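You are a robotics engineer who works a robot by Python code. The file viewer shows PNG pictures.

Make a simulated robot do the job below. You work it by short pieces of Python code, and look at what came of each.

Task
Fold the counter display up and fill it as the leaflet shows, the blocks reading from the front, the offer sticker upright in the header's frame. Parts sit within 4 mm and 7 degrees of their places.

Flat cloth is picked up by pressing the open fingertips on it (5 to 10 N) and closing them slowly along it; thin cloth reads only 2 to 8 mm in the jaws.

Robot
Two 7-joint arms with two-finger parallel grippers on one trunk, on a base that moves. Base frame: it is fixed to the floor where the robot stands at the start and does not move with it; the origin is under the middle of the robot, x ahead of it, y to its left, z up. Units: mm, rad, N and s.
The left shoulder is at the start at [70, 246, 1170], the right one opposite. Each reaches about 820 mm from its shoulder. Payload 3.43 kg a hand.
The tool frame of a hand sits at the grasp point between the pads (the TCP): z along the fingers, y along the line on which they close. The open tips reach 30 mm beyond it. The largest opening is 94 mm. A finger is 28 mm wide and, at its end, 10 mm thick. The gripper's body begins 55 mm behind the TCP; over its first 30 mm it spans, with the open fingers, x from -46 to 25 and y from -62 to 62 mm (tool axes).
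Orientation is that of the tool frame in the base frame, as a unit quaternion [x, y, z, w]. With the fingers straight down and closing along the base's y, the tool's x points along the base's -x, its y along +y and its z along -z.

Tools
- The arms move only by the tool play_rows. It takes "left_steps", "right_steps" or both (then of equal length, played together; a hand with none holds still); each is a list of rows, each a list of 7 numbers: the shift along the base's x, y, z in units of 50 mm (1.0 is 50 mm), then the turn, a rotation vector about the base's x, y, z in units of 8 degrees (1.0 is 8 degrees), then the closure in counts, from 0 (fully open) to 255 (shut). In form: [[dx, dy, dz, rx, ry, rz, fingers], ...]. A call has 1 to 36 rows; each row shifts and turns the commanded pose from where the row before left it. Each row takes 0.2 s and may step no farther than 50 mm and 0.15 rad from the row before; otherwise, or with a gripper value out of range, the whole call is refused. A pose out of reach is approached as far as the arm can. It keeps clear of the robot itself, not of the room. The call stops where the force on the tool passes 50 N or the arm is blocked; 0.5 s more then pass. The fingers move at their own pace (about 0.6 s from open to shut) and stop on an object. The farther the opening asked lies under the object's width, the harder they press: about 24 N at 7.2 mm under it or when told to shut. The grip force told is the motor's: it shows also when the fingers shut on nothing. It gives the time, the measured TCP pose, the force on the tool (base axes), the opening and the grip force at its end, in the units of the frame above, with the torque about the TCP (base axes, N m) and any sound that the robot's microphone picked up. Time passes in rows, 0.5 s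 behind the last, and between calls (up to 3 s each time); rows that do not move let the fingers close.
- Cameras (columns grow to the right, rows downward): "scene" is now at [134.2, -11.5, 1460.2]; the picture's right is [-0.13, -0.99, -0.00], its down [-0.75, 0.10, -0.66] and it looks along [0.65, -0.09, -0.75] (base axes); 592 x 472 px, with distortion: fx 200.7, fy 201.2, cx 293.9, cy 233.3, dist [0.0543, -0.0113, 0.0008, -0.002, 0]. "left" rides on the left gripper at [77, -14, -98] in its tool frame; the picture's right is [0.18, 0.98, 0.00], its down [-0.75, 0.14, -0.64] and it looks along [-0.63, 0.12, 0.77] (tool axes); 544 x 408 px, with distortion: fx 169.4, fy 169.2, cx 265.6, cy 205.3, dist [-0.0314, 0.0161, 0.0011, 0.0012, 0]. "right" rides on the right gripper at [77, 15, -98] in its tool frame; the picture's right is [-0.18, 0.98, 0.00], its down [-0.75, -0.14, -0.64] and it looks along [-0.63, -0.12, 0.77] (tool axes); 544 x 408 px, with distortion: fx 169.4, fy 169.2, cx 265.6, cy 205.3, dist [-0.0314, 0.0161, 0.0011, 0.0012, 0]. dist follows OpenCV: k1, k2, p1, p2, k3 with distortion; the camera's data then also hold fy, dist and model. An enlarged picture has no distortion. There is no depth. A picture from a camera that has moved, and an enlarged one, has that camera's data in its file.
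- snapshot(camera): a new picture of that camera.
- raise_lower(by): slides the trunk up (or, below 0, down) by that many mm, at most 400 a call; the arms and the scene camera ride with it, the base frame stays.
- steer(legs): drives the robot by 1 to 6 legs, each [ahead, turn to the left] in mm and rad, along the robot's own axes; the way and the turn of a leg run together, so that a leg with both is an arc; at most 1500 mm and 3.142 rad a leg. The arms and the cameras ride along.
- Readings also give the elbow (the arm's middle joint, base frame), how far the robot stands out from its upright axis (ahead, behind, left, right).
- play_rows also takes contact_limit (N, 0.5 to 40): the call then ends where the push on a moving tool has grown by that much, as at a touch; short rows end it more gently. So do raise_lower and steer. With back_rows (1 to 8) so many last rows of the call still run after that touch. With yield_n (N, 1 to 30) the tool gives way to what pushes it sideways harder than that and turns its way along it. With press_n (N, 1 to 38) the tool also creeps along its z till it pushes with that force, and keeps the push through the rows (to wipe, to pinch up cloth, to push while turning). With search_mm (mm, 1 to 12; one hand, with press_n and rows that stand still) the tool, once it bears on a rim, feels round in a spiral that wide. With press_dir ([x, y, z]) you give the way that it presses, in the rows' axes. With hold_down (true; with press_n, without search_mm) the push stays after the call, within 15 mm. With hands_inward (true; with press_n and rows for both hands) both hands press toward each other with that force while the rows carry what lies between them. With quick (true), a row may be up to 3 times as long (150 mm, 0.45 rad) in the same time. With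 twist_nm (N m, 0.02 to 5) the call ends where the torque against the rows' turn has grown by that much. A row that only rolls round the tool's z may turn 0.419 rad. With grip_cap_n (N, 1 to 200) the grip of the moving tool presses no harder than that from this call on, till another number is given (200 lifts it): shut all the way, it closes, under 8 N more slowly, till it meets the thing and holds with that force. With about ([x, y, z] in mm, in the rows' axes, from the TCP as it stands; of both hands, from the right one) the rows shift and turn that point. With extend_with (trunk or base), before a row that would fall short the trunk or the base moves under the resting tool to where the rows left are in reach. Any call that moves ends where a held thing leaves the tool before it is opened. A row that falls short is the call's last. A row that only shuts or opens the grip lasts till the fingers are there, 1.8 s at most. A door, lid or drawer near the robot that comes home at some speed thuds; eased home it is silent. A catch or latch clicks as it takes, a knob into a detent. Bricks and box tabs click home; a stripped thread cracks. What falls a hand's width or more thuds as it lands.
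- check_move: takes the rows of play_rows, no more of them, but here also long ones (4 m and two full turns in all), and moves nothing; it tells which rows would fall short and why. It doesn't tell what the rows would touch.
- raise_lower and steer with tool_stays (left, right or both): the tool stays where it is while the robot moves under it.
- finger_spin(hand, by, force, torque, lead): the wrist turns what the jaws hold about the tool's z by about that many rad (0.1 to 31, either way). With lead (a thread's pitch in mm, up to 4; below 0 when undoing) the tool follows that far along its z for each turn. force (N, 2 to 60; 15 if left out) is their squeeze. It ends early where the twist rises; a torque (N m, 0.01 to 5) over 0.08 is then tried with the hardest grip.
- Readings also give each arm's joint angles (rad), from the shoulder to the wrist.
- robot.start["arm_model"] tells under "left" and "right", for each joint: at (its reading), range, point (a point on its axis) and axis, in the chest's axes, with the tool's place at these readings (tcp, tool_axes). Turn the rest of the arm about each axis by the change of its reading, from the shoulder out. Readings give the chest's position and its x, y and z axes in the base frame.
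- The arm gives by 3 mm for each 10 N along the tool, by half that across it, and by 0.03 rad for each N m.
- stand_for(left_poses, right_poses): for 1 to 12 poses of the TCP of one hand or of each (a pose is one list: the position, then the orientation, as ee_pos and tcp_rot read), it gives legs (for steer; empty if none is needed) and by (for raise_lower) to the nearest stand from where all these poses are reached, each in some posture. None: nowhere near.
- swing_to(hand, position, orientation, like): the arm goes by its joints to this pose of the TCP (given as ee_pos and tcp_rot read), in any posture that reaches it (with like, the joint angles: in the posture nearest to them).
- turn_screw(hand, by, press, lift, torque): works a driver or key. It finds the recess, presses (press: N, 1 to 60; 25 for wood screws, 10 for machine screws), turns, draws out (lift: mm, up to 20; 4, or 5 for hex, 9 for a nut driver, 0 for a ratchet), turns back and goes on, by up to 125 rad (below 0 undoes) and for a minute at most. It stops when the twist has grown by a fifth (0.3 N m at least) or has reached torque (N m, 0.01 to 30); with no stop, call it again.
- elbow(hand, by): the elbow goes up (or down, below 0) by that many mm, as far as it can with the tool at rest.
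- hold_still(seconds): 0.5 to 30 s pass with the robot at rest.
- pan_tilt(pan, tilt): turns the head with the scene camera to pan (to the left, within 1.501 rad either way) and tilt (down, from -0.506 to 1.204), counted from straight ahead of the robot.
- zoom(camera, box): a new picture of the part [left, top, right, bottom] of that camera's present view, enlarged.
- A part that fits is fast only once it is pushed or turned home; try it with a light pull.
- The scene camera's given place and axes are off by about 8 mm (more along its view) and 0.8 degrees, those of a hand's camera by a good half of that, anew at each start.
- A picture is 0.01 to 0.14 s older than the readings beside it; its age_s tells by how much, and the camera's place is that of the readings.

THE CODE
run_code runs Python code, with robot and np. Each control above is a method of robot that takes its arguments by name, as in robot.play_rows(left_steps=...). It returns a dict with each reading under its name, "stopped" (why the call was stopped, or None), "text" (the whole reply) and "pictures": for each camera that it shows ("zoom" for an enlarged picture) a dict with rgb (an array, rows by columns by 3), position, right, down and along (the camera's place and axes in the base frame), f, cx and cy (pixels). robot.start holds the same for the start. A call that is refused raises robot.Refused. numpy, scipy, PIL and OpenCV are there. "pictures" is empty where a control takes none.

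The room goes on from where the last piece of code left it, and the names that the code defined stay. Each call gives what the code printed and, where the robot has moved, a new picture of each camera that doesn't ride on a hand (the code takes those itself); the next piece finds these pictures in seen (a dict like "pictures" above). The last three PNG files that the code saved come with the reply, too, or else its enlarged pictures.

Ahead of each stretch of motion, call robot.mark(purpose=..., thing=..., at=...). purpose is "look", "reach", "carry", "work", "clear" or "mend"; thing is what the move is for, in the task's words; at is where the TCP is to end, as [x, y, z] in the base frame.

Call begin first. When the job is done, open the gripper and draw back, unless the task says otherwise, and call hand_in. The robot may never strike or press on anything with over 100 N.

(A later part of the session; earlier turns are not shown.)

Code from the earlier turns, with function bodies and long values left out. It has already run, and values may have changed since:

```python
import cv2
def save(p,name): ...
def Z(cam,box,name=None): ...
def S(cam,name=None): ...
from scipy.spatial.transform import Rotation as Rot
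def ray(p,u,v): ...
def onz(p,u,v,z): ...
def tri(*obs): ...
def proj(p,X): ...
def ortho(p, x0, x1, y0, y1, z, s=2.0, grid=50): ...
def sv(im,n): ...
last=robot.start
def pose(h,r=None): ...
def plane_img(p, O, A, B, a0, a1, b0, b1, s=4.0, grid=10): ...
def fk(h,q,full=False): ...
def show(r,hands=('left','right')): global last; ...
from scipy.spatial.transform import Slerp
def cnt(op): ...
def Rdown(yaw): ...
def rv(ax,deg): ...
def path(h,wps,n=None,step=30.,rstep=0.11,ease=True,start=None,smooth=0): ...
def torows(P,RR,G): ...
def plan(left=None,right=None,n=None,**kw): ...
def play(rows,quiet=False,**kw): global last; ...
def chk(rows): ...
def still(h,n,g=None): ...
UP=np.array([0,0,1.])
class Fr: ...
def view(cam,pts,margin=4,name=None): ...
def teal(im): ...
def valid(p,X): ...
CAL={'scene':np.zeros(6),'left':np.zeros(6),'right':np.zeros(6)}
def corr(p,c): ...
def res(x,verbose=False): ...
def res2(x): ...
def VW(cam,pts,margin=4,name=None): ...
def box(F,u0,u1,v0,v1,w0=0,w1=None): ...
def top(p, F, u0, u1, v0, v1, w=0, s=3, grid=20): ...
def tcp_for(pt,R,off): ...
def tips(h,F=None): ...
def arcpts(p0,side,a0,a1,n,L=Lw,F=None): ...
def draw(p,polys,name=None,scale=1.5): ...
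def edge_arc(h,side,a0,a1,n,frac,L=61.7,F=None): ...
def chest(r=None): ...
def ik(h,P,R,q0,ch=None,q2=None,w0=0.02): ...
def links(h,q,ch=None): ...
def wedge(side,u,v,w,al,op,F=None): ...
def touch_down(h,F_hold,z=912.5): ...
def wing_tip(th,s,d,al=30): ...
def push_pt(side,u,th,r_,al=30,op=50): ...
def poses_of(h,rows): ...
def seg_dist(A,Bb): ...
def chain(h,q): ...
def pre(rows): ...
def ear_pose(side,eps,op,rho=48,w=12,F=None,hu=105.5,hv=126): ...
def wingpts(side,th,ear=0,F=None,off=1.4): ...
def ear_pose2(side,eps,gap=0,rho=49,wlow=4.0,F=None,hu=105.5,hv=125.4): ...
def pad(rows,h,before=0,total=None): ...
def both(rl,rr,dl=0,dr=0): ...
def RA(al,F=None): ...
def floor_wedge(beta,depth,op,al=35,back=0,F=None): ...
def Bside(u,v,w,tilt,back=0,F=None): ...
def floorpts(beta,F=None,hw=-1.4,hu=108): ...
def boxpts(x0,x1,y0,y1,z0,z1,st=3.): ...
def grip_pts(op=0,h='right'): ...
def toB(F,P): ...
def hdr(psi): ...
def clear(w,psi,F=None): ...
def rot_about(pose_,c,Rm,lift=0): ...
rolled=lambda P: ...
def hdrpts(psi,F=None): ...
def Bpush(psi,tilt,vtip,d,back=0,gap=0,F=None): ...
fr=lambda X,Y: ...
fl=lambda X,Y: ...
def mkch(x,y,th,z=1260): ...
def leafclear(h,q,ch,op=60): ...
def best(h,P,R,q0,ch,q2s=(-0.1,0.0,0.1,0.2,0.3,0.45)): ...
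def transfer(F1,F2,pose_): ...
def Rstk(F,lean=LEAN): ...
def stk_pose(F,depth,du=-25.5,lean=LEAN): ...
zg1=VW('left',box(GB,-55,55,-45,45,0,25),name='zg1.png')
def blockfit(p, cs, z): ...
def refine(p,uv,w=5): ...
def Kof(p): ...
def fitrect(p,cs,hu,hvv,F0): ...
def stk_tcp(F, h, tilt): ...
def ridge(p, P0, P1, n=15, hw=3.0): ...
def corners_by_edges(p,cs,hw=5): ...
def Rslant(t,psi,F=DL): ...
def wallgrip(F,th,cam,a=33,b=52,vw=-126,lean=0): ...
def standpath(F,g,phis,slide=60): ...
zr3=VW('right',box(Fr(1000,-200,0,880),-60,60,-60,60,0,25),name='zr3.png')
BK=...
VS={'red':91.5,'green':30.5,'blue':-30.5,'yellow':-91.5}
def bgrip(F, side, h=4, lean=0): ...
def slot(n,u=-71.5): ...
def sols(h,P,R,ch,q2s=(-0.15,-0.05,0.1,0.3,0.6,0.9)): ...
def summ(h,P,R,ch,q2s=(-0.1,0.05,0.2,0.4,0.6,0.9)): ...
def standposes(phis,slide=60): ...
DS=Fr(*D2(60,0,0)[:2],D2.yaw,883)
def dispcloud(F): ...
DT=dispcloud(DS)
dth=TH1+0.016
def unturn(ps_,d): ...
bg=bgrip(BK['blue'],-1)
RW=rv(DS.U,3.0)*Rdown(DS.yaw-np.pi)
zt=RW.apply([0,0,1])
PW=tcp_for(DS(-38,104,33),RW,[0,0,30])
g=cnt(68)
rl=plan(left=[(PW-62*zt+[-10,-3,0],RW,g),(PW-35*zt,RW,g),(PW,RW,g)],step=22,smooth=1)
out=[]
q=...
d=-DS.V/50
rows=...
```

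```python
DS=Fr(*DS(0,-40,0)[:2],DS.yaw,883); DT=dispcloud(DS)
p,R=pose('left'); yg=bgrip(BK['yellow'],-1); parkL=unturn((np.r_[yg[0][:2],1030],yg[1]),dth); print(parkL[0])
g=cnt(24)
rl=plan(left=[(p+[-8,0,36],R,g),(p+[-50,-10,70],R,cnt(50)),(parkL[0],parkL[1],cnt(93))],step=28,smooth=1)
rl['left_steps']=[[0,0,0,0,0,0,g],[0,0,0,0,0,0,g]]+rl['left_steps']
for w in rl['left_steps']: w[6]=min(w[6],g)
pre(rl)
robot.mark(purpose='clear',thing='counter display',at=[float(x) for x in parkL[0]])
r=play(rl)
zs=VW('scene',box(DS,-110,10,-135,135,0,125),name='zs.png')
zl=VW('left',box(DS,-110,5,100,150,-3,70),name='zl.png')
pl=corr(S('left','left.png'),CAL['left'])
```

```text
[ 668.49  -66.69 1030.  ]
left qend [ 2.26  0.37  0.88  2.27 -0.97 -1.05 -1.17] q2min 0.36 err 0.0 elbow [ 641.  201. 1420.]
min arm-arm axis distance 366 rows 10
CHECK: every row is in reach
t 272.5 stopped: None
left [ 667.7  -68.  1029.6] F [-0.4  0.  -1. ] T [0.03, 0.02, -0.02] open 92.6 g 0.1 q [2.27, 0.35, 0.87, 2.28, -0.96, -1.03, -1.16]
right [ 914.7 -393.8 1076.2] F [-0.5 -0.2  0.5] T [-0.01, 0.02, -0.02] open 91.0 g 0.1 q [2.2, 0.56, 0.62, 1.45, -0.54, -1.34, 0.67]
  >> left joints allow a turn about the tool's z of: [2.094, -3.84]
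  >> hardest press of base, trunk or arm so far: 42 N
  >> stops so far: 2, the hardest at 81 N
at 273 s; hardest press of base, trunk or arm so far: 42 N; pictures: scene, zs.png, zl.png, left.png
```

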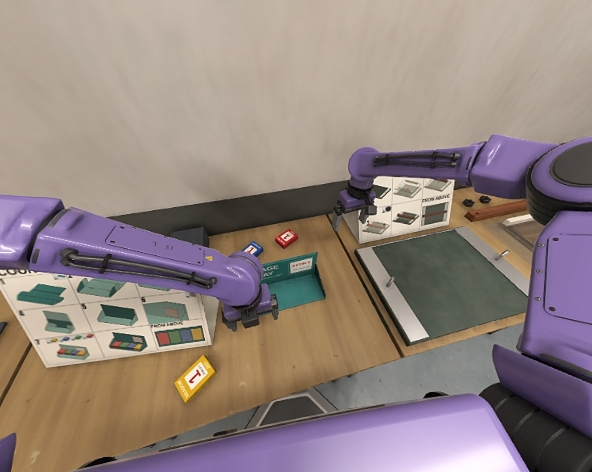

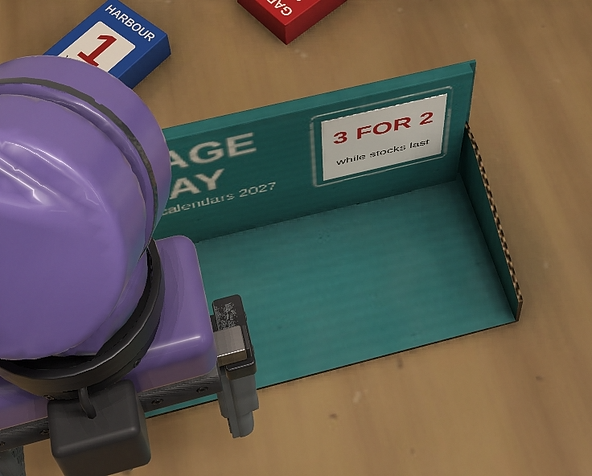

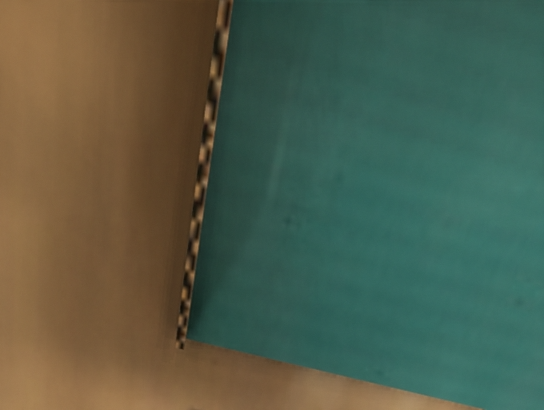

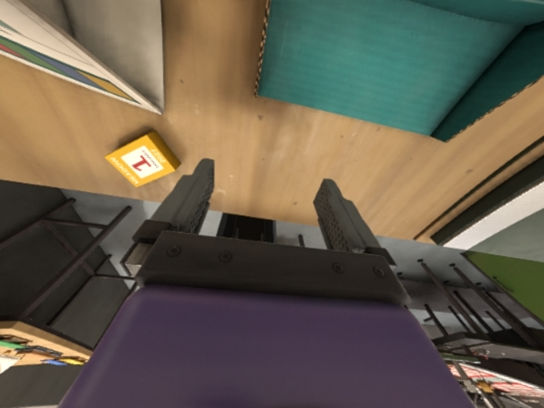

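```python
print('floor corner',DS.inv(onz(zl,187,340,883)).round(1),'front top',DS.inv(onz(zl,180,348,911)).round(1))
for uv in((203,170),(225,5)):
    o,d=ray(zl,*uv); o=DS.inv(o); d=Rot.from_euler('z',-DS.yaw).apply(d); t=(66-(38/79)*(-(o[0]-3)-28)-o[2])/(d[2]-(38/79)*d[0]); print('wall top',(o+t*d).round(1))
robot.mark(purpose='reach',thing='blue block',at=[float(x) for x in bg[0]])
r=robot.steer(legs=[[0,0.436]]); show(r); print(r['robot x, y, heading'],r['chest position'])
zb=VW('right',box(BK['blue'],-60,60,-50,50,0,25),name='zb.png')
zy=VW('left',box(BK['yellow'],-60,60,-50,50,0,25),name='zy.png')
zs=VW('scene',box(DS,-110,10,-135,135,0,125),name='zs.png')
```

```text
floor corner [-104.9  123.6    0. ] front top [-104.2  124.9   28. ]
wall top [-64.1 124.3  47.2]
wall top [-39.7 123.9  58.9]
t 274.6 stopped: None
left [ 611.8   65.1 1027. ] F [ 0.5  0.7 -0.1] T [-0.03, 0.01, 0.0] open 92.6 g 0.1 q [2.26, 0.36, 0.88, 2.28, -0.97, -1.05, -1.15]
right [ 975.7 -123.7 1074.7] F [ 0.1 -0.3 -0.4] T [-0.02, -0.02, 0.0] open 91.0 g 0.2 q [2.2, 0.56, 0.61, 1.45, -0.54, -1.34, 0.66]
  >> hardest press of base, trunk or arm so far: 42 N
  >> stops so far: 2, the hardest at 81 N
[341.9, -125.2, 0.427] [341.8, -124.3, 1257.4]
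at 275 s; hardest press of base, trunk or arm so far: 42 N; pictures: scene, zb.png, zy.png, zs.png
```

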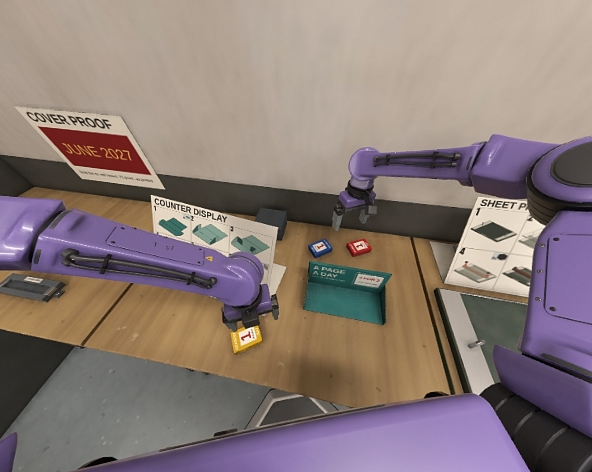

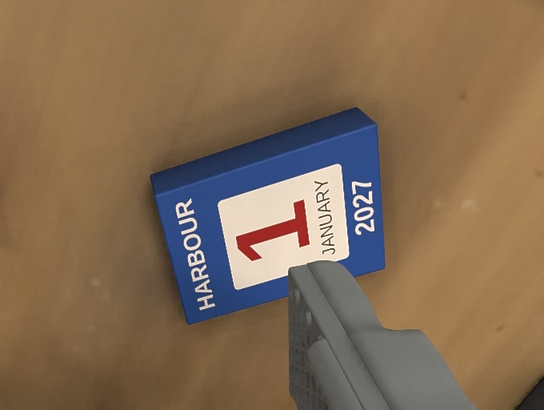

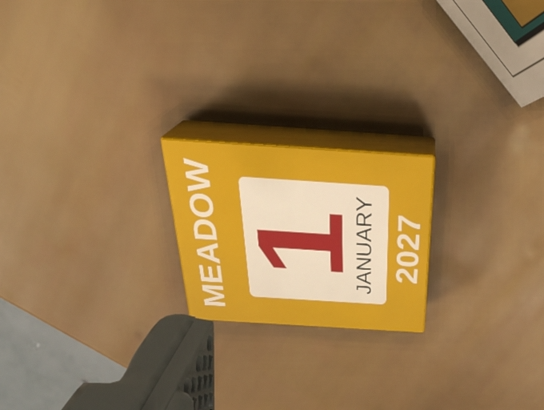

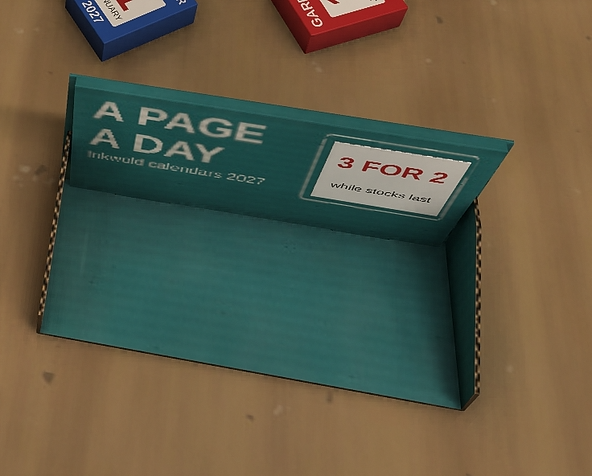

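```python
cb,yb=blockfit(zb,[(188,324),(155,195),(378,124),(385,268)],902.5)
cy,yy=blockfit(zy,[(189,316),(162,138),(435,155),(423,332)],902.5)
sv(top(zs,DS,-125,10,-140,140,0,s=4,grid=10),'zs_top.png')
print(r['robot x, y, heading'], BK['blue'].O, BK['yellow'].O)
```

```text
z 902.5 c [965.9 -42.2 902.5] L 79.6 W 55.3 yaw -47.6 -47.6
z 902.5 c [591.   99.6 902.5] L 79.9 W 55.6 yaw 128.8 128.5
[341.9, -125.2, 0.427] [969.5 -45.3 880.2] [586.11  99.37 880.2 ]
at 275 s; hardest press of base, trunk or arm so far: 42 N; pictures: zs_top.png
```

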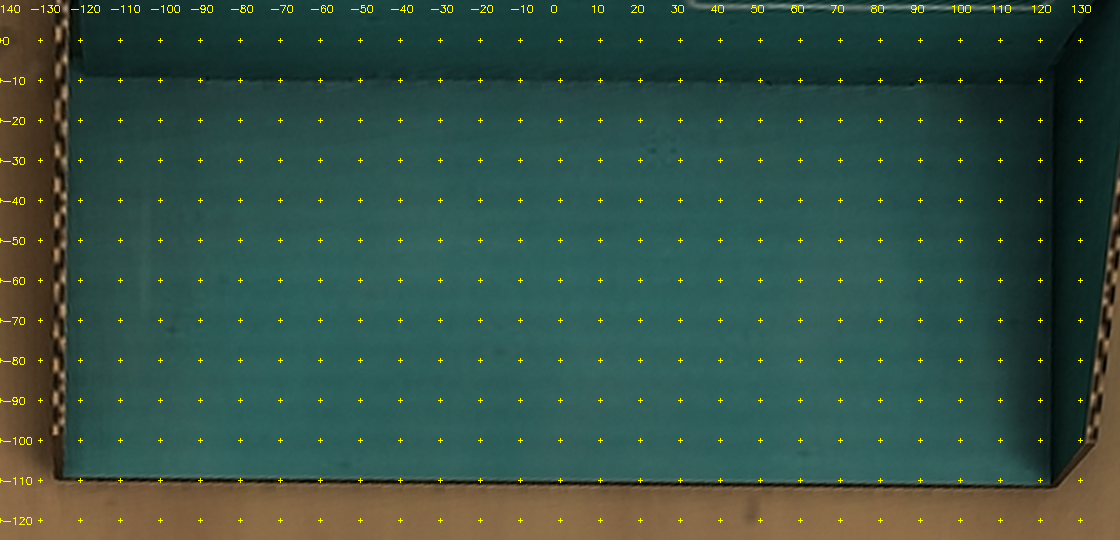

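```python
DS=Fr(*DS(-3,0.3,0)[:2],DS.yaw-np.radians(0.45),883); DT=dispcloud(DS)
BK['blue']=Fr(cb[0],cb[1],yb,880.2); BK['yellow']=Fr(cy[0],cy[1],yy,880.2)
def sim(h,rows,op=None,show_=True,extra=None):
    q=np.array(last[h+'_joint angles']); out=[]
    for (p_,R_),w in zip(poses_of(h,rows),rows[h+'_steps']):
        o=op or 94*(1-w[6]/255); q,e=ik(h,p_,R_,q); G=p_+R_.apply(np.vstack(grip_pts(o,h)))
        if extra is not None: G=np.vstack([G,p_+R_.apply(extra)])
        out.append([*leafclear(h,q,chest(),o),DT.query(G)[0].min(),e])
        if show_: print(p_.round(0),q.round(2),np.round(out[-1]).tolist())
    print(h,'min leaf fore/grip, display:',np.min(out,0)[:3].round(0),'max ik err %.1f'%np.max(out,0)[3]); return q
bg=bgrip(BK['blue'],-1); g=cnt(93)
rr=plan(right=[(bg[0]+[0,0,65],bg[1],g),(bg[0]+[0,0,25],bg[1],g),(bg[0],bg[1],g)],step=24,smooth=1)
sim('right',rr); chk(rr)
r=play(rr)
zb=VW('right',box(BK['blue'],-60,60,-50,50,0,25),name='zb.png')
```

```text
[ 975. -117. 1067.] [ 2.18  0.54  0.62  1.44 -0.54 -1.33  0.66] [223.0, 183.0, 106.0, 0.0]
[ 974. -106. 1054.] [ 2.14  0.52  0.63  1.42 -0.55 -1.3   0.65] [210.0, 176.0, 102.0, 0.0]
[ 972.  -92. 1038.] [ 2.09  0.48  0.65  1.39 -0.57 -1.27  0.64] [194.0, 170.0, 99.0, 0.0]
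[ 970.  -77. 1020.] [ 2.04  0.44  0.66  1.35 -0.58 -1.24  0.62] [177.0, 159.0, 96.0, 0.0]
[ 968.  -62. 1002.] [ 1.98  0.39  0.67  1.31 -0.59 -1.22  0.61] [162.0, 151.0, 92.0, 0.0]
[967. -49. 984.] [ 1.93  0.35  0.68  1.26 -0.6  -1.2   0.59] [149.0, 146.0, 76.0, 0.0]
[966. -43. 963.] [ 1.87  0.32  0.68  1.22 -0.61 -1.17  0.57] [143.0, 139.0, 59.0, 0.0]
[966. -42. 941.] [ 1.82  0.31  0.68  1.19 -0.63 -1.14  0.56] [141.0, 135.0, 45.0, 0.0]
[966. -42. 925.] [ 1.79  0.3   0.68  1.16 -0.64 -1.11  0.55] [142.0, 132.0, 39.0, 0.0]
[966. -42. 914.] [ 1.76  0.29  0.68  1.14 -0.65 -1.1   0.54] [142.0, 130.0, 39.0, 0.0]
right min leaf fore/grip, display: [141. 130.  39.] max ik err 0.0
CHECK: every row is in reach
t 277.1 stopped: None
left [ 612.    64.9 1026.9] F [-0.5 -0.4 -0.4] T [-0.01, 0.02, -0.02] open 92.6 g 0.1 q [2.26, 0.36, 0.88, 2.28, -0.97, -1.05, -1.15]
right [966.6 -43.2 911.9] F [ 0.4  0.6 -0.5] T [0.02, -0.02, 0.02] open 91.0 g 0.1 q [1.77, 0.28, 0.65, 1.14, -0.64, -1.08, 0.53]
  >> right joints allow a turn about the tool's z of: [3.142, -3.84]
  >> hardest press of base, trunk or arm so far: 42 N
  >> stops so far: 2, the hardest at 81 N
at 277 s; hardest press of base, trunk or arm so far: 42 N; pictures: scene, zb.png
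```

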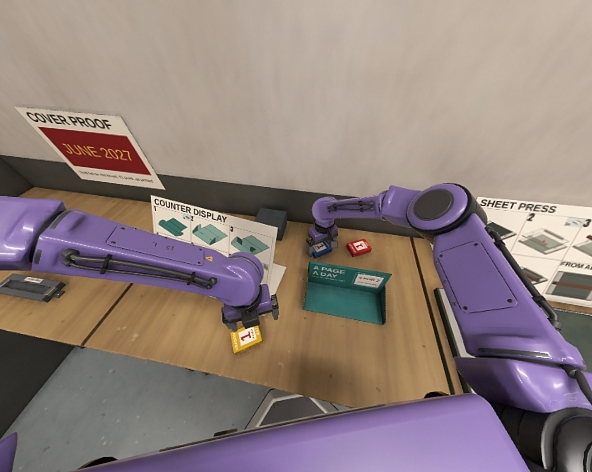

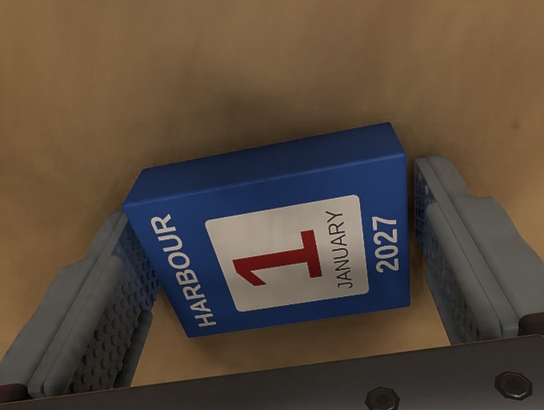

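```python
r=play({'right_steps':[[0,0,2/50,0,0,0,cnt(88)],[0,0,0,0,0,0,255],[0,0,0,0,0,0,255]]})
def blk_corners(F,w=22.3): return np.array([F(40,27.9,w),F(40,-27.9,w),F(-40,-27.9,w),F(-40,27.9,w)])
zb=VW('right',box(BK['blue'],-50,50,-40,40,0,25))
sv(top(zb,BK['blue'],-55,55,-45,45,22.3,s=7,grid=10),'zb_top.png')
print(BK['blue'].inv(pose('right')[0]))
```

```text
t 278.9 stopped: None
left [ 612.1   64.8 1026.9] F [0.6 0.  0.5] T [-0.01, -0.01, -0.01] open 92.6 g 0.0 q [2.26, 0.36, 0.89, 2.28, -0.96, -1.06, -1.16]
right [966.3 -43.5 915.8] F [-0.2 -1.2 -0.2] T [0.01, -0.02, 0.02] open 79.1 g 23.6 q [1.77, 0.29, 0.67, 1.16, -0.66, -1.09, 0.55]
  >> right joints allow a turn about the tool's z of: [3.142, -3.84]
  >> hardest press of base, trunk or arm so far: 42 N
  >> stops so far: 2, the hardest at 81 N
[ 1.24 -0.62 35.6 ]
at 279 s; hardest press of base, trunk or arm so far: 42 N; pictures: scene, zb_top.png
```

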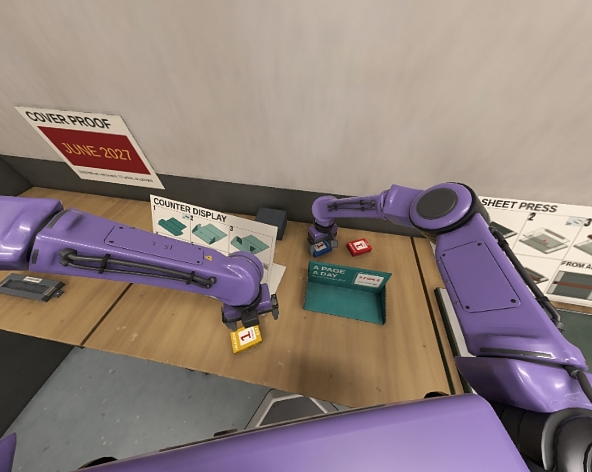

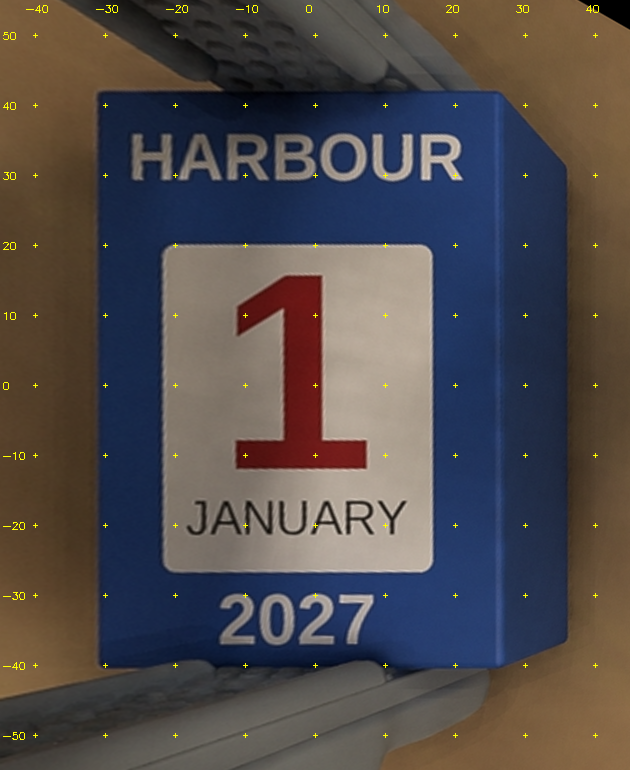

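```python
def labelfit(p,F,w=22.3,size=None,name=None):
    s=8; im=top(p,F,-45,40,-35,35,w,s=s,grid=0).astype(np.float32); mn=im.min(2); mx=im.max(2); sat=(mx-mn)/(mx+1)
    b=im[:,:,2] if im[s*70:s*78,s*10:s*14,2].mean()<im[s*70:s*78,s*10:s*14,0].mean() else im[:,:,0]
    b=cv2.GaussianBlur(b,(0,0),1.5)
    hi=np.percentile(b[s*25:s*60,s*20:s*50],60); lo=np.percentile(b,15); m=(b>(hi+lo)/2).astype(np.uint8)
    m=cv2.morphologyEx(m,cv2.MORPH_OPEN,np.ones((5,5),np.uint8))
    cn=max(cv2.findContours(m,cv2.RETR_EXTERNAL,cv2.CHAIN_APPROX_NONE)[0],key=cv2.contourArea); bx=cv2.boxPoints(cv2.minAreaRect(cn))
    uv=np.c_[40-(bx[:,1]+.5)/s,35-(bx[:,0]+.5)/s]; c=uv.mean(0); e1=uv[1]-uv[0]; e2=uv[2]-uv[1]
    if abs(e1[0])<abs(e2[0]): e1,e2=e2,e1
    e1=e1*np.sign(e1[0]); Lh,Wh=np.linalg.norm(e1),np.linalg.norm(e2); yaw=np.arctan2(e1[1],e1[0])
    if name: sv(cv2.drawContours(im.astype(np.uint8).copy(),[bx.astype(int)],0,(0,255,0),1),name)
    if size is None: return c,Lh,Wh,np.degrees(yaw)
    k=(Lh/size[0]+Wh/size[1])/2; cam=F.inv(p['position']); P=cam+(np.r_[c,w]-cam)/k
    P[:2]+=size[2]*np.array([np.cos(yaw),np.sin(yaw)]); O=F(*P)
    return Fr(O[0],O[1],F.yaw+yaw,O[2]-22.3),round(Lh/k,1),round(Wh/k,1)
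print(labelfit(zb,BK['blue'],name='lab.png'), labelfit(zy,BK['yellow']), labelfit(zr3,BK['red']), labelfit(zg1,BK['green']))
```

```text
(array([-3.4,  2.4], dtype=float32), np.float32(46.926632), np.float32(38.555344), np.float32(0.16852196)) (array([-3.88,  0.19], dtype=float32), np.float32(45.625), np.float32(37.5), np.float32(-0.0)) (array([-3.62, -0.56], dtype=float32), np.float32(45.625), np.float32(37.5), np.float32(-0.0)) (array([-4.69,  0.12], dtype=float32), np.float32(45.75), np.float32(37.625), np.float32(-0.0))
at 279 s; hardest press of base, trunk or arm so far: 42 N; pictures: lab.png
```

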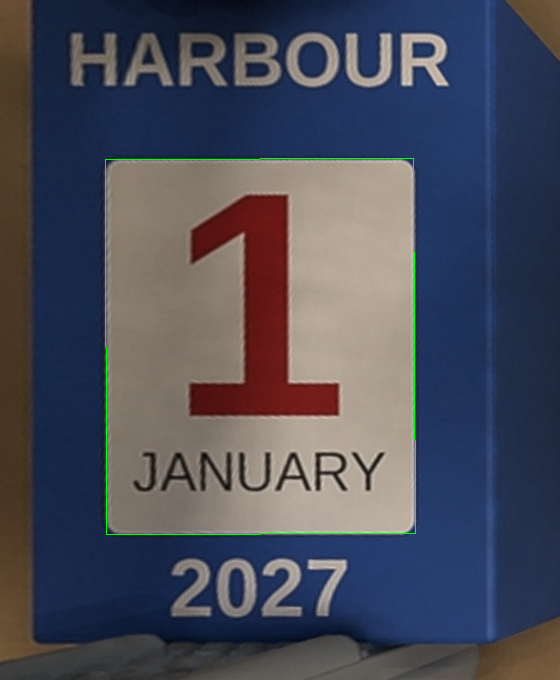

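```python
LS=(45.7,37.55,4.1)
Fb,a_,b_=labelfit(zb,BK['blue'],size=LS); print(BK['blue'].inv(Fb.O).round(1),np.degrees(Fb.yaw),a_,b_)
def slot(n,u=-74,dz=0): return Fr(*DS(u,VS[n],0)[:2],DS.yaw,883+dz)
p,R=pose('right'); HB=(Fb,(p,R))
pl_=transfer(Fb,slot('blue'),(p,R)); print(pl_[0])
SL=Slerp([0,1],Rot.concatenate([R,pl_[1]]))
blk=np.array([R.inv().apply(Fb(u,v,w)-p) for u in np.linspace(-40,40,17) for v in np.linspace(-28,28,13) for w in(0,22)])
rr=plan(right=[(p+[0,0,45],R),(np.array([935,-75,1050]),SL(0.3)),(np.array([850,-140,1066]),SL(0.8)),(pl_[0]+[-6,0,125],pl_[1]),(pl_[0]+[-3,0,32],pl_[1])],step=28,smooth=2)
sim('right',rr,op=80,extra=blk); chk(rr)
```

```text
[0.3 0.2 3. ] -47.41385235898444 45.7 37.5
[ 764.47 -190.04  915.62]
[966. -44. 930.] [ 1.81  0.3   0.67  1.18 -0.65 -1.12  0.56] [142.0, 140.0, 40.0, 0.0]
[965. -45. 948.] [ 1.86  0.32  0.67  1.23 -0.64 -1.14  0.58] [142.0, 141.0, 47.0, 0.0]
[961. -49. 971.] [ 1.92  0.35  0.68  1.29 -0.63 -1.17  0.57] [142.0, 142.0, 62.0, 0.0]
[954. -56. 995.] [ 1.98  0.39  0.69  1.37 -0.64 -1.2   0.53] [145.0, 141.0, 79.0, 0.0]
[ 945.  -64. 1019.] [ 2.05  0.44  0.69  1.45 -0.64 -1.23  0.49] [150.0, 133.0, 68.0, 0.0]
[ 934.  -75. 1038.] [ 2.12  0.49  0.7   1.53 -0.65 -1.26  0.45] [157.0, 126.0, 56.0, 0.0]
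[ 919.  -87. 1050.] [ 2.17  0.55  0.7   1.63 -0.68 -1.28  0.4 ] [162.0, 120.0, 42.0, 0.0]
[ 901. -101. 1056.] [ 2.22  0.62  0.69  1.74 -0.72 -1.28  0.35] [167.0, 118.0, 29.0, 0.0]
[ 882. -115. 1060.] [ 2.27  0.69  0.69  1.85 -0.76 -1.29  0.29] [174.0, 125.0, 24.0, 0.0]
[ 862. -130. 1062.] [ 2.32  0.76  0.67  1.95 -0.81 -1.31  0.24] [181.0, 140.0, 26.0, 0.0]
[ 841. -144. 1061.] [ 2.36  0.82  0.66  2.05 -0.85 -1.32  0.2 ] [190.0, 157.0, 26.0, 0.0]
[ 819. -157. 1057.] [ 2.4   0.88  0.62  2.15 -0.9  -1.32  0.21] [198.0, 173.0, 21.0, 0.0]
[ 797. -169. 1051.] [ 2.43  0.94  0.59  2.25 -0.96 -1.32  0.22] [207.0, 187.0, 15.0, 0.0]
[ 777. -180. 1041.] [ 2.45  0.99  0.55  2.33 -1.02 -1.32  0.22] [215.0, 196.0, 8.0, 0.0]
[ 765. -187. 1026.] [ 2.43  1.02  0.52  2.38 -1.1  -1.29  0.22] [219.0, 201.0, 14.0, 0.0]
[ 761. -190. 1004.] [ 2.37  1.01  0.5   2.38 -1.19 -1.24  0.24] [218.0, 205.0, 14.0, 0.0]
[ 760. -190.  980.] [ 2.29  0.99  0.5   2.36 -1.28 -1.18  0.25] [215.0, 206.0, 15.0, 0.0]
[ 761. -190.  962.] [ 2.23  0.97  0.5   2.34 -1.35 -1.14  0.27] [213.0, 207.0, 14.0, 0.0]
[ 761. -190.  948.] [ 2.18  0.95  0.5   2.32 -1.39 -1.1   0.27] [212.0, 208.0, 13.0, 0.0]
right min leaf fore/grip, display: [142. 118.   8.] max ik err 0.0
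CHECK: every row is in reach
at 279 s; hardest press of base, trunk or arm so far: 42 N; pictures: scene
```

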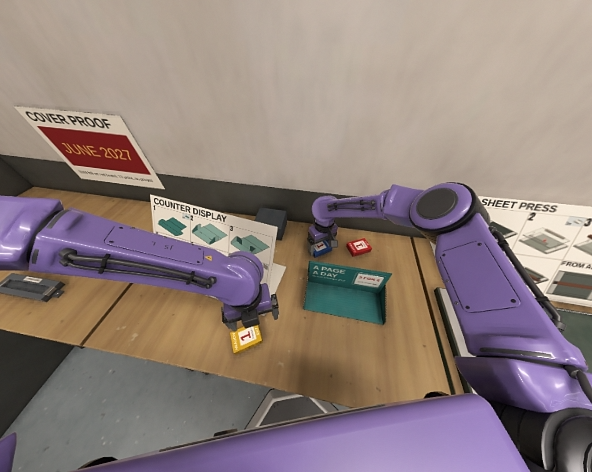

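```python
rr=plan(right=[(p+[0,0,45],R),(np.array([935,-75,1052]),SL(0.3)),(np.array([850,-140,1070]),SL(0.8)),(pl_[0]+[-8,0,150],pl_[1]),(pl_[0]+[-3,0,30],pl_[1])],step=28,smooth=2)
sim('right',rr,op=80,extra=blk,show_=False); chk(rr)
robot.mark(purpose='carry',thing='blue block',at=[float(x) for x in pl_[0]])
r=play(rr)
zb=VW('right',box(slot('blue',dz=30),-50,50,-40,40,0,25))
Fb,a_,b_=labelfit(zb,slot('blue',-77,dz=30),size=LS); print(DS.inv(Fb.O).round(1),np.degrees(Fb.yaw-DS.yaw),a_,b_)
zf=VW('right',box(DS,-112,0,-128,-20,0,0),name='zf.png')
sv(top(zf,DS,-125,10,-140,20,0,s=6,grid=10),'zf_top.png')
```

```text
right min leaf fore/grip, display: [142. 117.  13.] max ik err 0.0
CHECK: every row is in reach
t 283.4 stopped: None
left [ 612.    64.6 1027. ] F [ 0.4 -0.1 -0.1] T [-0.02, -0.01, 0.0] open 92.6 g 0.1 q [2.26, 0.36, 0.88, 2.28, -0.96, -1.05, -1.16]
right [ 759.9 -189.7  947. ] F [ 1.2  0.9 -1. ] T [0.01, 0.0, -0.03] open 79.1 g 23.4 q [2.18, 0.93, 0.49, 2.31, -1.39, -1.08, 0.27]
  >> right joints allow a turn about the tool's z of: [2.793, -3.316]
  >> hardest press of base, trunk or arm so far: 42 N
  >> stops so far: 2, the hardest at 81 N
[-79.3 -29.4  31.5] 0.0 45.6 37.6
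at 283 s; hardest press of base, trunk or arm so far: 42 N; pictures: scene, zf.png, zf_top.png
```

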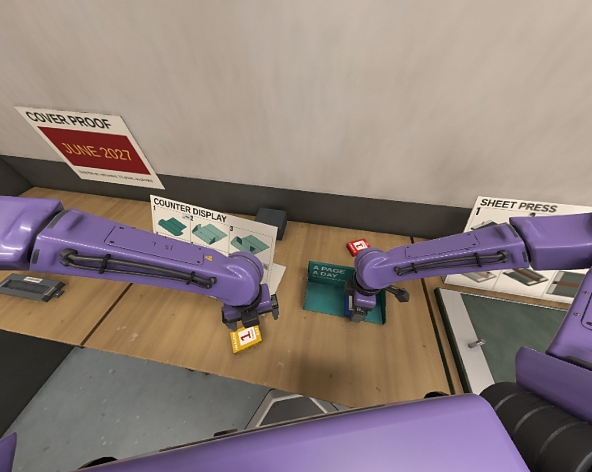

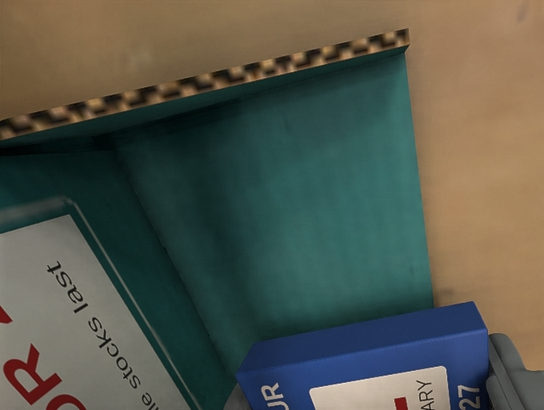

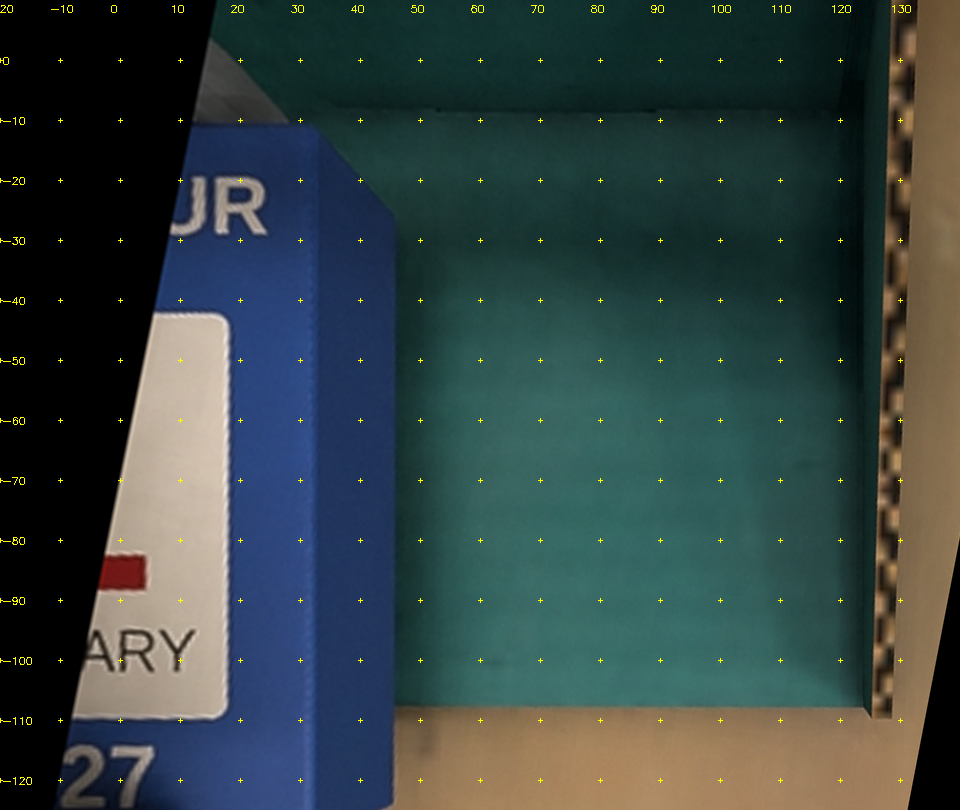

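```python
p,R=pose('right'); d=4*DS.U-1.4*DS.V
rr=plan(right=[(p+d-14*UP,R),(p+d-27*UP,R)],n=4,ease=False); rr['right_steps']+=[[0,0,-2/50,0,0,0,255]]*4
r=play(rr,contact_limit=3)
zb=VW('right',box(slot('blue'),-50,50,-40,40,0,25))
Fb,a_,b_=labelfit(zb,slot('blue',-75),size=LS); print(DS.inv(Fb.O).round(1),np.degrees(Fb.yaw-DS.yaw),a_,b_)
rg=bgrip(BK['red'],1); p,R=pose('right'); SL=Slerp([0,1],Rot.concatenate([R,rg[1]])); g=cnt(88)
rr=plan(right=[(p+[-3,0,40],R,g),(p+[-6,0,145],R,g),(np.array([880,-190,1068]),SL(0.5),cnt(93)),(np.r_[rg[0][:2]+[-10,0],1010],rg[1],cnt(93)),(rg[0]+[0,0,50],rg[1],cnt(93))],step=30,smooth=2)
rr['right_steps']=[[0,0,0,0,0,0,g]]*2+rr['right_steps']
for w in rr['right_steps']: w[6]=min(w[6],g)
sim('right',rr); chk(rr)
```

```text
t 285.8 stopped: stopped in row 8 (right hand): the force on the tool changed by as much as was asked; the commanded pose now lies on the row's line, as far along as the tool got
left [ 612.2   64.9 1026.7] F [ 0.   0.1 -0.6] T [-0.01, -0.02, -0.01] open 92.6 g 0.1 q [2.26, 0.36, 0.88, 2.28, -0.96, -1.05, -1.15]
right [ 765.8 -190.6  916.2] F [-0.4  0.3 -0.5] T [-0.01, 0.01, -0.04] open 79.1 g 24.5 q [2.07, 0.9, 0.5, 2.25, -1.48, -1.02, 0.27]
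  >> right joints allow a turn about the tool's z of: [5.236, -3.142]
  >> hardest press of base, trunk or arm so far: 42 N
  >> stops so far: 2, the hardest at 81 N
  >> stopped in row 8 (right hand): the force on the tool changed by as much as was asked; the commanded pose now lies on the row's line, as far along as the tool got
[-72.4 -31.2   1.2] -0.19554850270045018 45.7 37.6
[ 766. -191.  916.] [ 2.07  0.9   0.51  2.25 -1.47 -1.02  0.27] [210.0, 208.0, 5.0, 0.0]
[ 766. -191.  916.] [ 2.07  0.9   0.51  2.25 -1.47 -1.02  0.27] [210.0, 208.0, 5.0, 0.0]
[ 765. -191.  931.] [ 2.12  0.92  0.5   2.27 -1.43 -1.05  0.26] [211.0, 208.0, 6.0, 0.0]
[ 764. -191.  950.] [ 2.19  0.95  0.5   2.31 -1.36 -1.1   0.25] [212.0, 208.0, 7.0, 0.0]
[ 762. -191.  975.] [ 2.28  0.98  0.5   2.34 -1.28 -1.16  0.24] [214.0, 207.0, 9.0, 0.0]
[ 761. -191. 1003.] [ 2.37  1.01  0.5   2.37 -1.18 -1.24  0.23] [218.0, 206.0, 10.0, 0.0]
[ 762. -191. 1030.] [ 2.46  1.03  0.51  2.39 -1.08 -1.31  0.22] [224.0, 205.0, 14.0, 0.0]
[ 768. -191. 1050.] [ 2.52  1.04  0.52  2.37 -0.99 -1.36  0.19] [229.0, 204.0, 18.0, 0.0]
[ 783. -190. 1060.] [ 2.54  1.03  0.52  2.32 -0.94 -1.38  0.24] [231.0, 208.0, 27.0, 0.0]
[ 805. -190. 1064.] [ 2.53  1.01  0.52  2.25 -0.91 -1.38  0.28] [231.0, 206.0, 31.0, 0.0]
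[ 828. -190. 1065.] [ 2.51  0.98  0.52  2.17 -0.88 -1.37  0.31] [232.0, 198.0, 41.0, 0.0]
[ 851. -190. 1066.] [ 2.48  0.94  0.53  2.09 -0.85 -1.36  0.34] [235.0, 193.0, 37.0, 0.0]
[ 874. -190. 1064.] [ 2.44  0.91  0.53  2.   -0.82 -1.34  0.38] [238.0, 192.0, 31.0, 0.0]
[ 898. -190. 1058.] [ 2.39  0.87  0.54  1.9  -0.8  -1.32  0.41] [242.0, 197.0, 25.0, 0.0]
[ 922. -189. 1048.] [ 2.33  0.83  0.54  1.8  -0.78 -1.29  0.44] [247.0, 208.0, 33.0, 0.0]
[ 946. -189. 1037.] [ 2.26  0.79  0.55  1.69 -0.75 -1.27  0.47] [253.0, 224.0, 56.0, 0.0]
[ 970. -189. 1025.] [ 2.19  0.74  0.56  1.58 -0.72 -1.25  0.49] [261.0, 241.0, 82.0, 0.0]
[ 990. -188. 1011.] [ 2.12  0.7   0.56  1.47 -0.68 -1.23  0.53] [269.0, 258.0, 104.0, 0.0]
[1004. -188.  994.] [ 2.05  0.67  0.58  1.39 -0.67 -1.21  0.52] [274.0, 268.0, 96.0, 0.0]
[1011. -188.  978.] [ 1.99  0.65  0.59  1.33 -0.67 -1.19  0.49] [277.0, 276.0, 88.0, 0.0]
[1015. -188.  964.] [ 1.95  0.64  0.6   1.3  -0.67 -1.17  0.47] [279.0, 281.0, 83.0, 0.0]
right min leaf fore/grip, display: [210. 192.   5.] max ik err 0.0
CHECK: every row is in reach
at 286 s; hardest press of base, trunk or arm so far: 42 N; pictures: scene, 704_zoom.png
```

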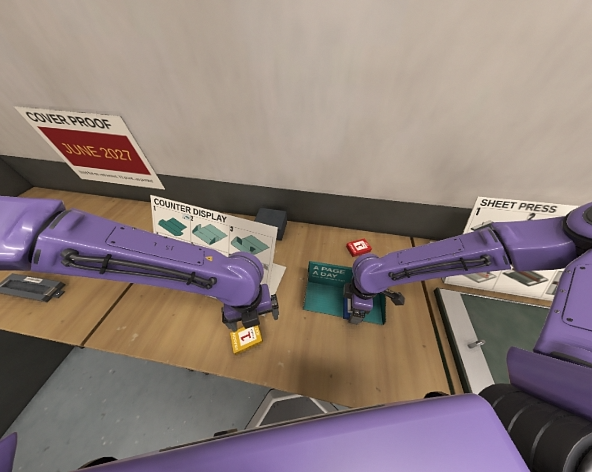

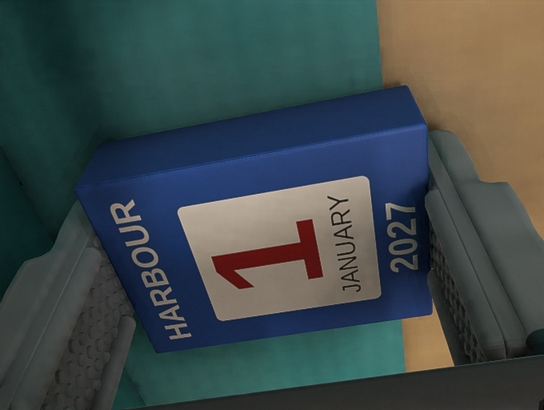

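```python
g=cnt(86)
rr=plan(right=[(p+[-1.5,0,26],R,g),(p+[-6,0,60],R,g),(p+[-6,0,145],R,g),(np.array([880,-190,1068]),SL(0.5),cnt(93)),(np.r_[rg[0][:2]+[-10,0],1010],rg[1],cnt(93)),(rg[0]+[0,0,50],rg[1],cnt(93))],step=30,smooth=1)
rr['right_steps']=[[0,0,0,0,0,0,g]]*2+rr['right_steps']
for w in rr['right_steps']: w[6]=min(w[6],g)
robot.mark(purpose='clear',thing='blue block',at=[float(x) for x in p+[-6,0,60]])
ra={'right_steps':rr['right_steps']}
robot.mark(purpose='reach',thing='red block',at=[float(x) for x in rg[0]])
r=play(ra)
zr=VW('right',box(BK['red'],-55,55,-45,45,0,25),name='zr.png')
Fr_,a_,b_=labelfit(zr,BK['red'],size=LS); print(BK['red'].inv(Fr_.O).round(1),np.degrees(Fr_.yaw-BK['red'].yaw),a_,b_, labelfit(zr,BK['red']))
zs=VW('scene',box(DS,-120,10,-135,135,0,125),name='zs.png')
```

```text
t 290.7 stopped: None
left [ 612.2   64.7 1026.9] F [0. 0. 0.] T [0.01, -0.01, 0.0] open 92.6 g 0.0 q [2.26, 0.36, 0.88, 2.28, -0.97, -1.05, -1.15]
right [1014.3 -188.7  964.4] F [0.9 0.5 0.7] T [0.03, 0.02, 0.02] open 90.5 g 0.1 q [1.95, 0.62, 0.57, 1.3, -0.66, -1.15, 0.46]
  >> right joints allow a turn about the tool's z of: [3.316, -3.665]
  >> hardest press of base, trunk or arm so far: 42 N
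  >> stops so far: 2, the hardest at 81 N
[-0.3  1.  -0.7] 0.0 45.7 37.5 (array([-4.31,  1.38], dtype=float32), np.float32(45.49999), np.float32(37.374992), np.float32(0.0))
at 291 s; hardest press of base, trunk or arm so far: 42 N; pictures: scene, zr.png, zs.png
```

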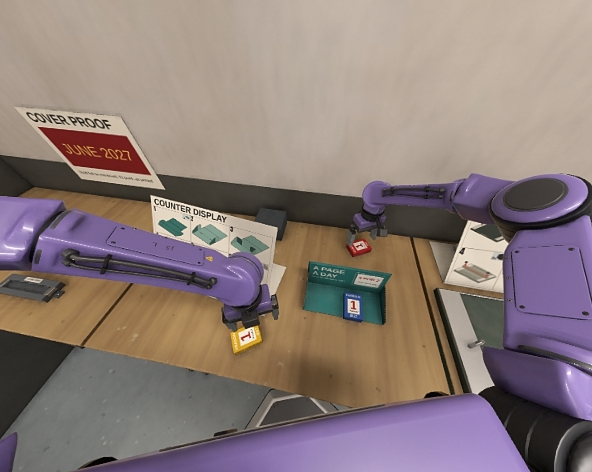

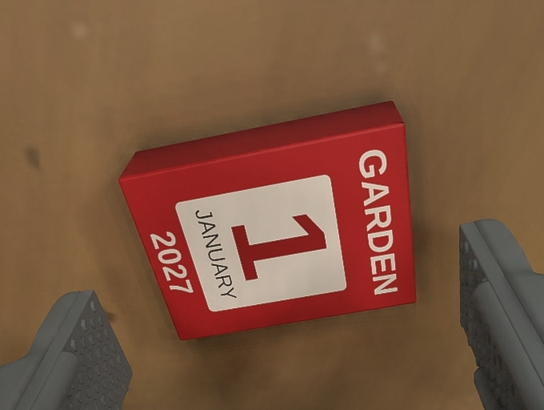

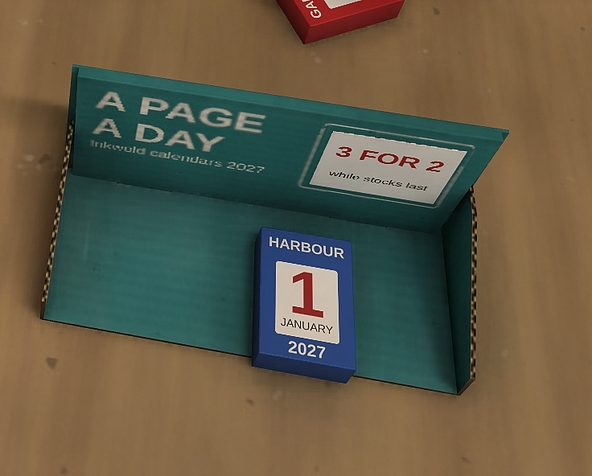

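```python
BK['red']=Fr(*BK['red'](-0.3,1.2,0)[:2],BK['red'].yaw,880.2); rg=bgrip(BK['red'],1,h=5); yg=bgrip(BK['yellow'],-1,h=5); g=cnt(94)
rl=plan(left=[(yg[0]+[0,0,60],yg[1],g),(yg[0]+[0,0,25],yg[1],g),(yg[0],yg[1],g)],step=24,smooth=1)
rr=plan(right=[(rg[0],rg[1],g)],n=5)
rows=both(rl,rr,0,len(rl['left_steps'])-5); sim('left',rows,show_=False); chk(rows)
r=play(rows,quiet=True); print(r['stopped'],r['left_ee_pos'],r['right_ee_pos'],r['left_wrist_force'],r['right_wrist_force'])
Fy=labelfit(VW('left',box(BK['yellow'],-50,50,-40,40,0,25),name='zy.png'),BK['yellow'],size=LS); print(Fy[0].inv(pose('left')[0]).round(1),Fy[1:],Fy[0].O)
Fq=labelfit(VW('right',box(BK['red'],-50,50,-40,40,0,25),name='zr.png'),BK['red'],size=LS); print(Fq[0].inv(pose('right')[0]).round(1),Fq[1:],Fq[0].O)
```

```text
left min leaf fore/grip, display: [132.  35. 120.] max ik err 0.0
CHECK: every row is in reach
None [590.9, 98.8, 915.3] [1013.4, -187.7, 916.3] [0.4, 0.2, 0.0] [-0.1, 0.6, 0.7]
[-1.2  0.6 33.3] (np.float32(45.7), np.float32(37.5)) [590.63 100.1  882.04]
[ 1.9 -0.6 36.5] (np.float32(45.8), np.float32(37.5)) [1014.02 -189.59  879.84]
at 293 s; hardest press of base, trunk or arm so far: 42 N; pictures: scene, zy.png, zr.png
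```

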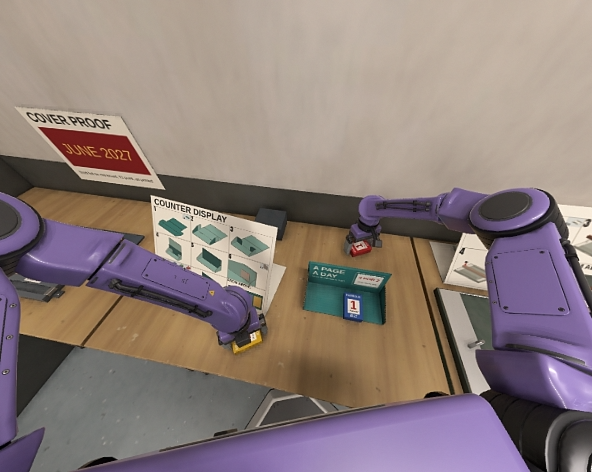

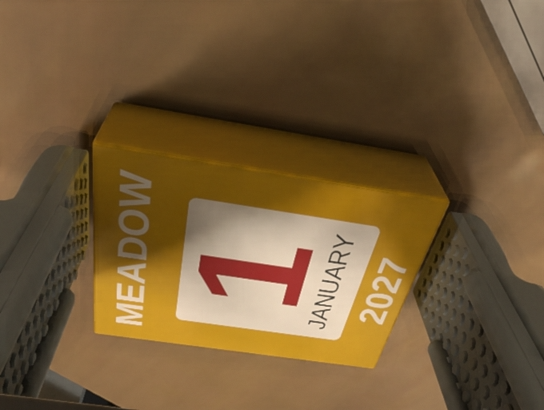

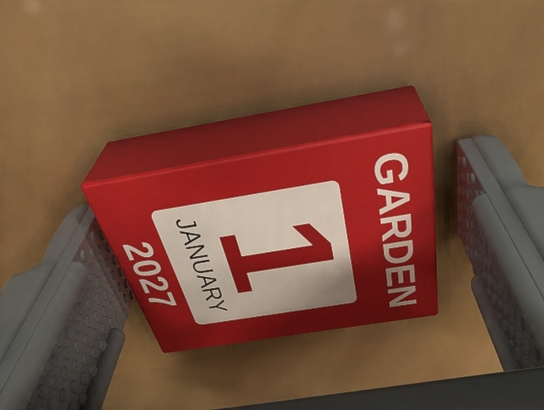

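```python
r=play({'left_steps':[[0,0,0,0,0,0,255]]*2,'right_steps':[[0,0,0,0,0,0,255]]*2},grip_cap_n=200)
Fy=labelfit(VW('left',box(BK['yellow'],-50,50,-40,40,0,25)),BK['yellow'],size=LS)[0]; HY=(Fy,pose('left')); print(Fy.inv(pose('left')[0]).round(1))
Fq=labelfit(VW('right',box(BK['red'],-50,50,-40,40,0,25)),BK['red'],size=LS)[0]; print(Fq.inv(pose('right')[0]).round(1))
p,R=pose('right'); pl_=transfer(Fq,slot('red',-75),(p,R)); SL=Slerp([0,1],Rot.concatenate([R,pl_[1]])); print(pl_[0],np.degrees((pl_[1]*R.inv()).as_rotvec()))
blk=np.array([R.inv().apply(Fq(u,v,w)-p) for u in np.linspace(-40,40,17) for v in np.linspace(-28,28,13) for w in(0,22)])
rr=plan(right=[(p+[0,0,40],R),(np.array([975,-170,1040]),SL(0.25)),(np.array([865,-120,1070]),SL(0.7)),(pl_[0]+[-8,0,148],pl_[1]),(pl_[0]+[-3,0,74],pl_[1])],step=28,rstep=0.125,smooth=2)
qe=sim('right',rr,op=80,extra=blk)
pL,RL=pose('left'); rl=plan(left=[(pL+[0,0,30],RL),(pL+[8,-10,75],RL)],step=20)
rows=both(rl,rr); pre(rows)
```

```text
t 293.9 stopped: None
left [591.1  98.6 915.2] F [-0.2  0.1  1. ] T [0.01, 0.01, -0.01] open 79.3 g 24.0 q [2.04, 0.3, 0.64, 2.24, -1.46, -0.81, -0.91]
right [1013.5 -187.8  916.1] F [ 0.1 -0.1 -0.7] T [-0.02, -0.02, 0.02] open 79.5 g 23.9 q [1.82, 0.6, 0.6, 1.23, -0.7, -1.07, 0.43]
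  >> left joints allow a turn about the tool's z of: [2.094, -4.538]
  >> right joints allow a turn about the tool's z of: [3.316, -3.665]
  >> hardest press of base, trunk or arm so far: 42 N
  >> stops so far: 2, the hardest at 81 N
[ 0.8  0.4 33. ]
[ 0.1 -1.5 36.2]
[750.09 -69.51 919.22] [  -0.     0.  -118.2]
[1013. -188.  930.] [ 1.86  0.61  0.59  1.26 -0.7  -1.09  0.45] [276.0, 279.0, 68.0, 0.0]
[1011. -187.  947.] [ 1.91  0.63  0.58  1.29 -0.69 -1.12  0.47] [275.0, 277.0, 71.0, 0.0]
[1006. -184.  968.] [ 1.98  0.63  0.56  1.34 -0.67 -1.14  0.57] [270.0, 270.0, 77.0, 0.0]
[ 999. -181.  988.] [ 2.06  0.62  0.52  1.4  -0.64 -1.15  0.71] [264.0, 257.0, 87.0, 0.0]
[ 990. -177. 1008.] [ 2.13  0.61  0.49  1.46 -0.61 -1.16  0.85] [258.0, 244.0, 100.0, 0.0]
[ 980. -172. 1025.] [ 2.2   0.6   0.46  1.51 -0.58 -1.16  0.99] [253.0, 226.0, 109.0, 0.0]
[ 968. -167. 1037.] [ 2.26  0.58  0.42  1.56 -0.55 -1.15  1.13] [245.0, 207.0, 97.0, 0.0]
[ 955. -161. 1045.] [ 2.31  0.55  0.39  1.62 -0.53 -1.13  1.26] [236.0, 187.0, 80.0, 0.0]
[ 941. -154. 1049.] [ 2.36  0.51  0.36  1.67 -0.5  -1.1   1.39] [225.0, 168.0, 64.0, 0.0]
[ 926. -148. 1053.] [ 2.4   0.48  0.34  1.72 -0.48 -1.06  1.52] [215.0, 149.0, 48.0, 0.0]
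[ 912. -141. 1057.] [ 2.44  0.43  0.32  1.77 -0.45 -1.03  1.64] [205.0, 132.0, 35.0, 0.0]
[ 898. -135. 1061.] [ 2.48  0.39  0.3   1.82 -0.41 -0.99  1.76] [196.0, 117.0, 26.0, 0.0]
[ 883. -128. 1065.] [ 2.52  0.35  0.29  1.86 -0.37 -0.96  1.88] [187.0, 102.0, 26.0, 0.0]
[ 866. -121. 1068.] [ 2.56  0.29  0.28  1.91 -0.33 -0.92  1.99] [177.0, 89.0, 28.0, 0.0]
[ 846. -112. 1069.] [ 2.59  0.24  0.28  1.96 -0.28 -0.88  2.11] [167.0, 75.0, 30.0, 0.0]
[ 823. -103. 1069.] [ 2.63  0.17  0.29  2.02 -0.23 -0.83  2.23] [157.0, 63.0, 30.0, 0.0]
[ 799.  -93. 1069.] [ 2.67  0.11  0.31  2.08 -0.18 -0.79  2.35] [148.0, 54.0, 29.0, 0.0]
[ 776.  -83. 1067.] [ 2.7   0.05  0.34  2.12 -0.12 -0.75  2.47] [143.0, 50.0, 28.0, 0.0]
[ 758.  -76. 1061.] [ 2.72 -0.02  0.37  2.15 -0.06 -0.7   2.57] [137.0, 46.0, 29.0, 0.0]
[ 748.  -71. 1046.] [ 2.69 -0.06  0.38  2.17 -0.05 -0.64  2.61] [129.0, 42.0, 23.0, 0.0]
[ 745.  -70. 1026.] [ 2.64 -0.09  0.38  2.16 -0.07 -0.57  2.6 ] [119.0, 36.0, 22.0, 0.0]
[ 746.  -70. 1007.] [ 2.59 -0.12  0.36  2.15 -0.09 -0.52  2.59] [111.0, 32.0, 16.0, 0.0]
[747. -70. 993.] [ 2.54 -0.13  0.35  2.13 -0.1  -0.48  2.58] [107.0, 30.0, 13.0, 0.0]
right min leaf fore/grip, display: [107.  30.  13.] max ik err 0.0
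left qend [ 2.22  0.38  0.76  2.32 -1.15 -0.94 -1.03] q2min 0.31 err 0.0 elbow [ 480.  305. 1408.]
right qend [ 2.54 -0.13  0.35  2.13 -0.1  -0.48  2.58] q2min -0.13 err 0.0 elbow [ 655. -200. 1478.]
min arm-arm axis distance 158 rows 23
CHECK: every row is in reach
at 294 s; hardest press of base, trunk or arm so far: 42 N; pictures: scene, 722_zoom.png, 724_zoom.png
```

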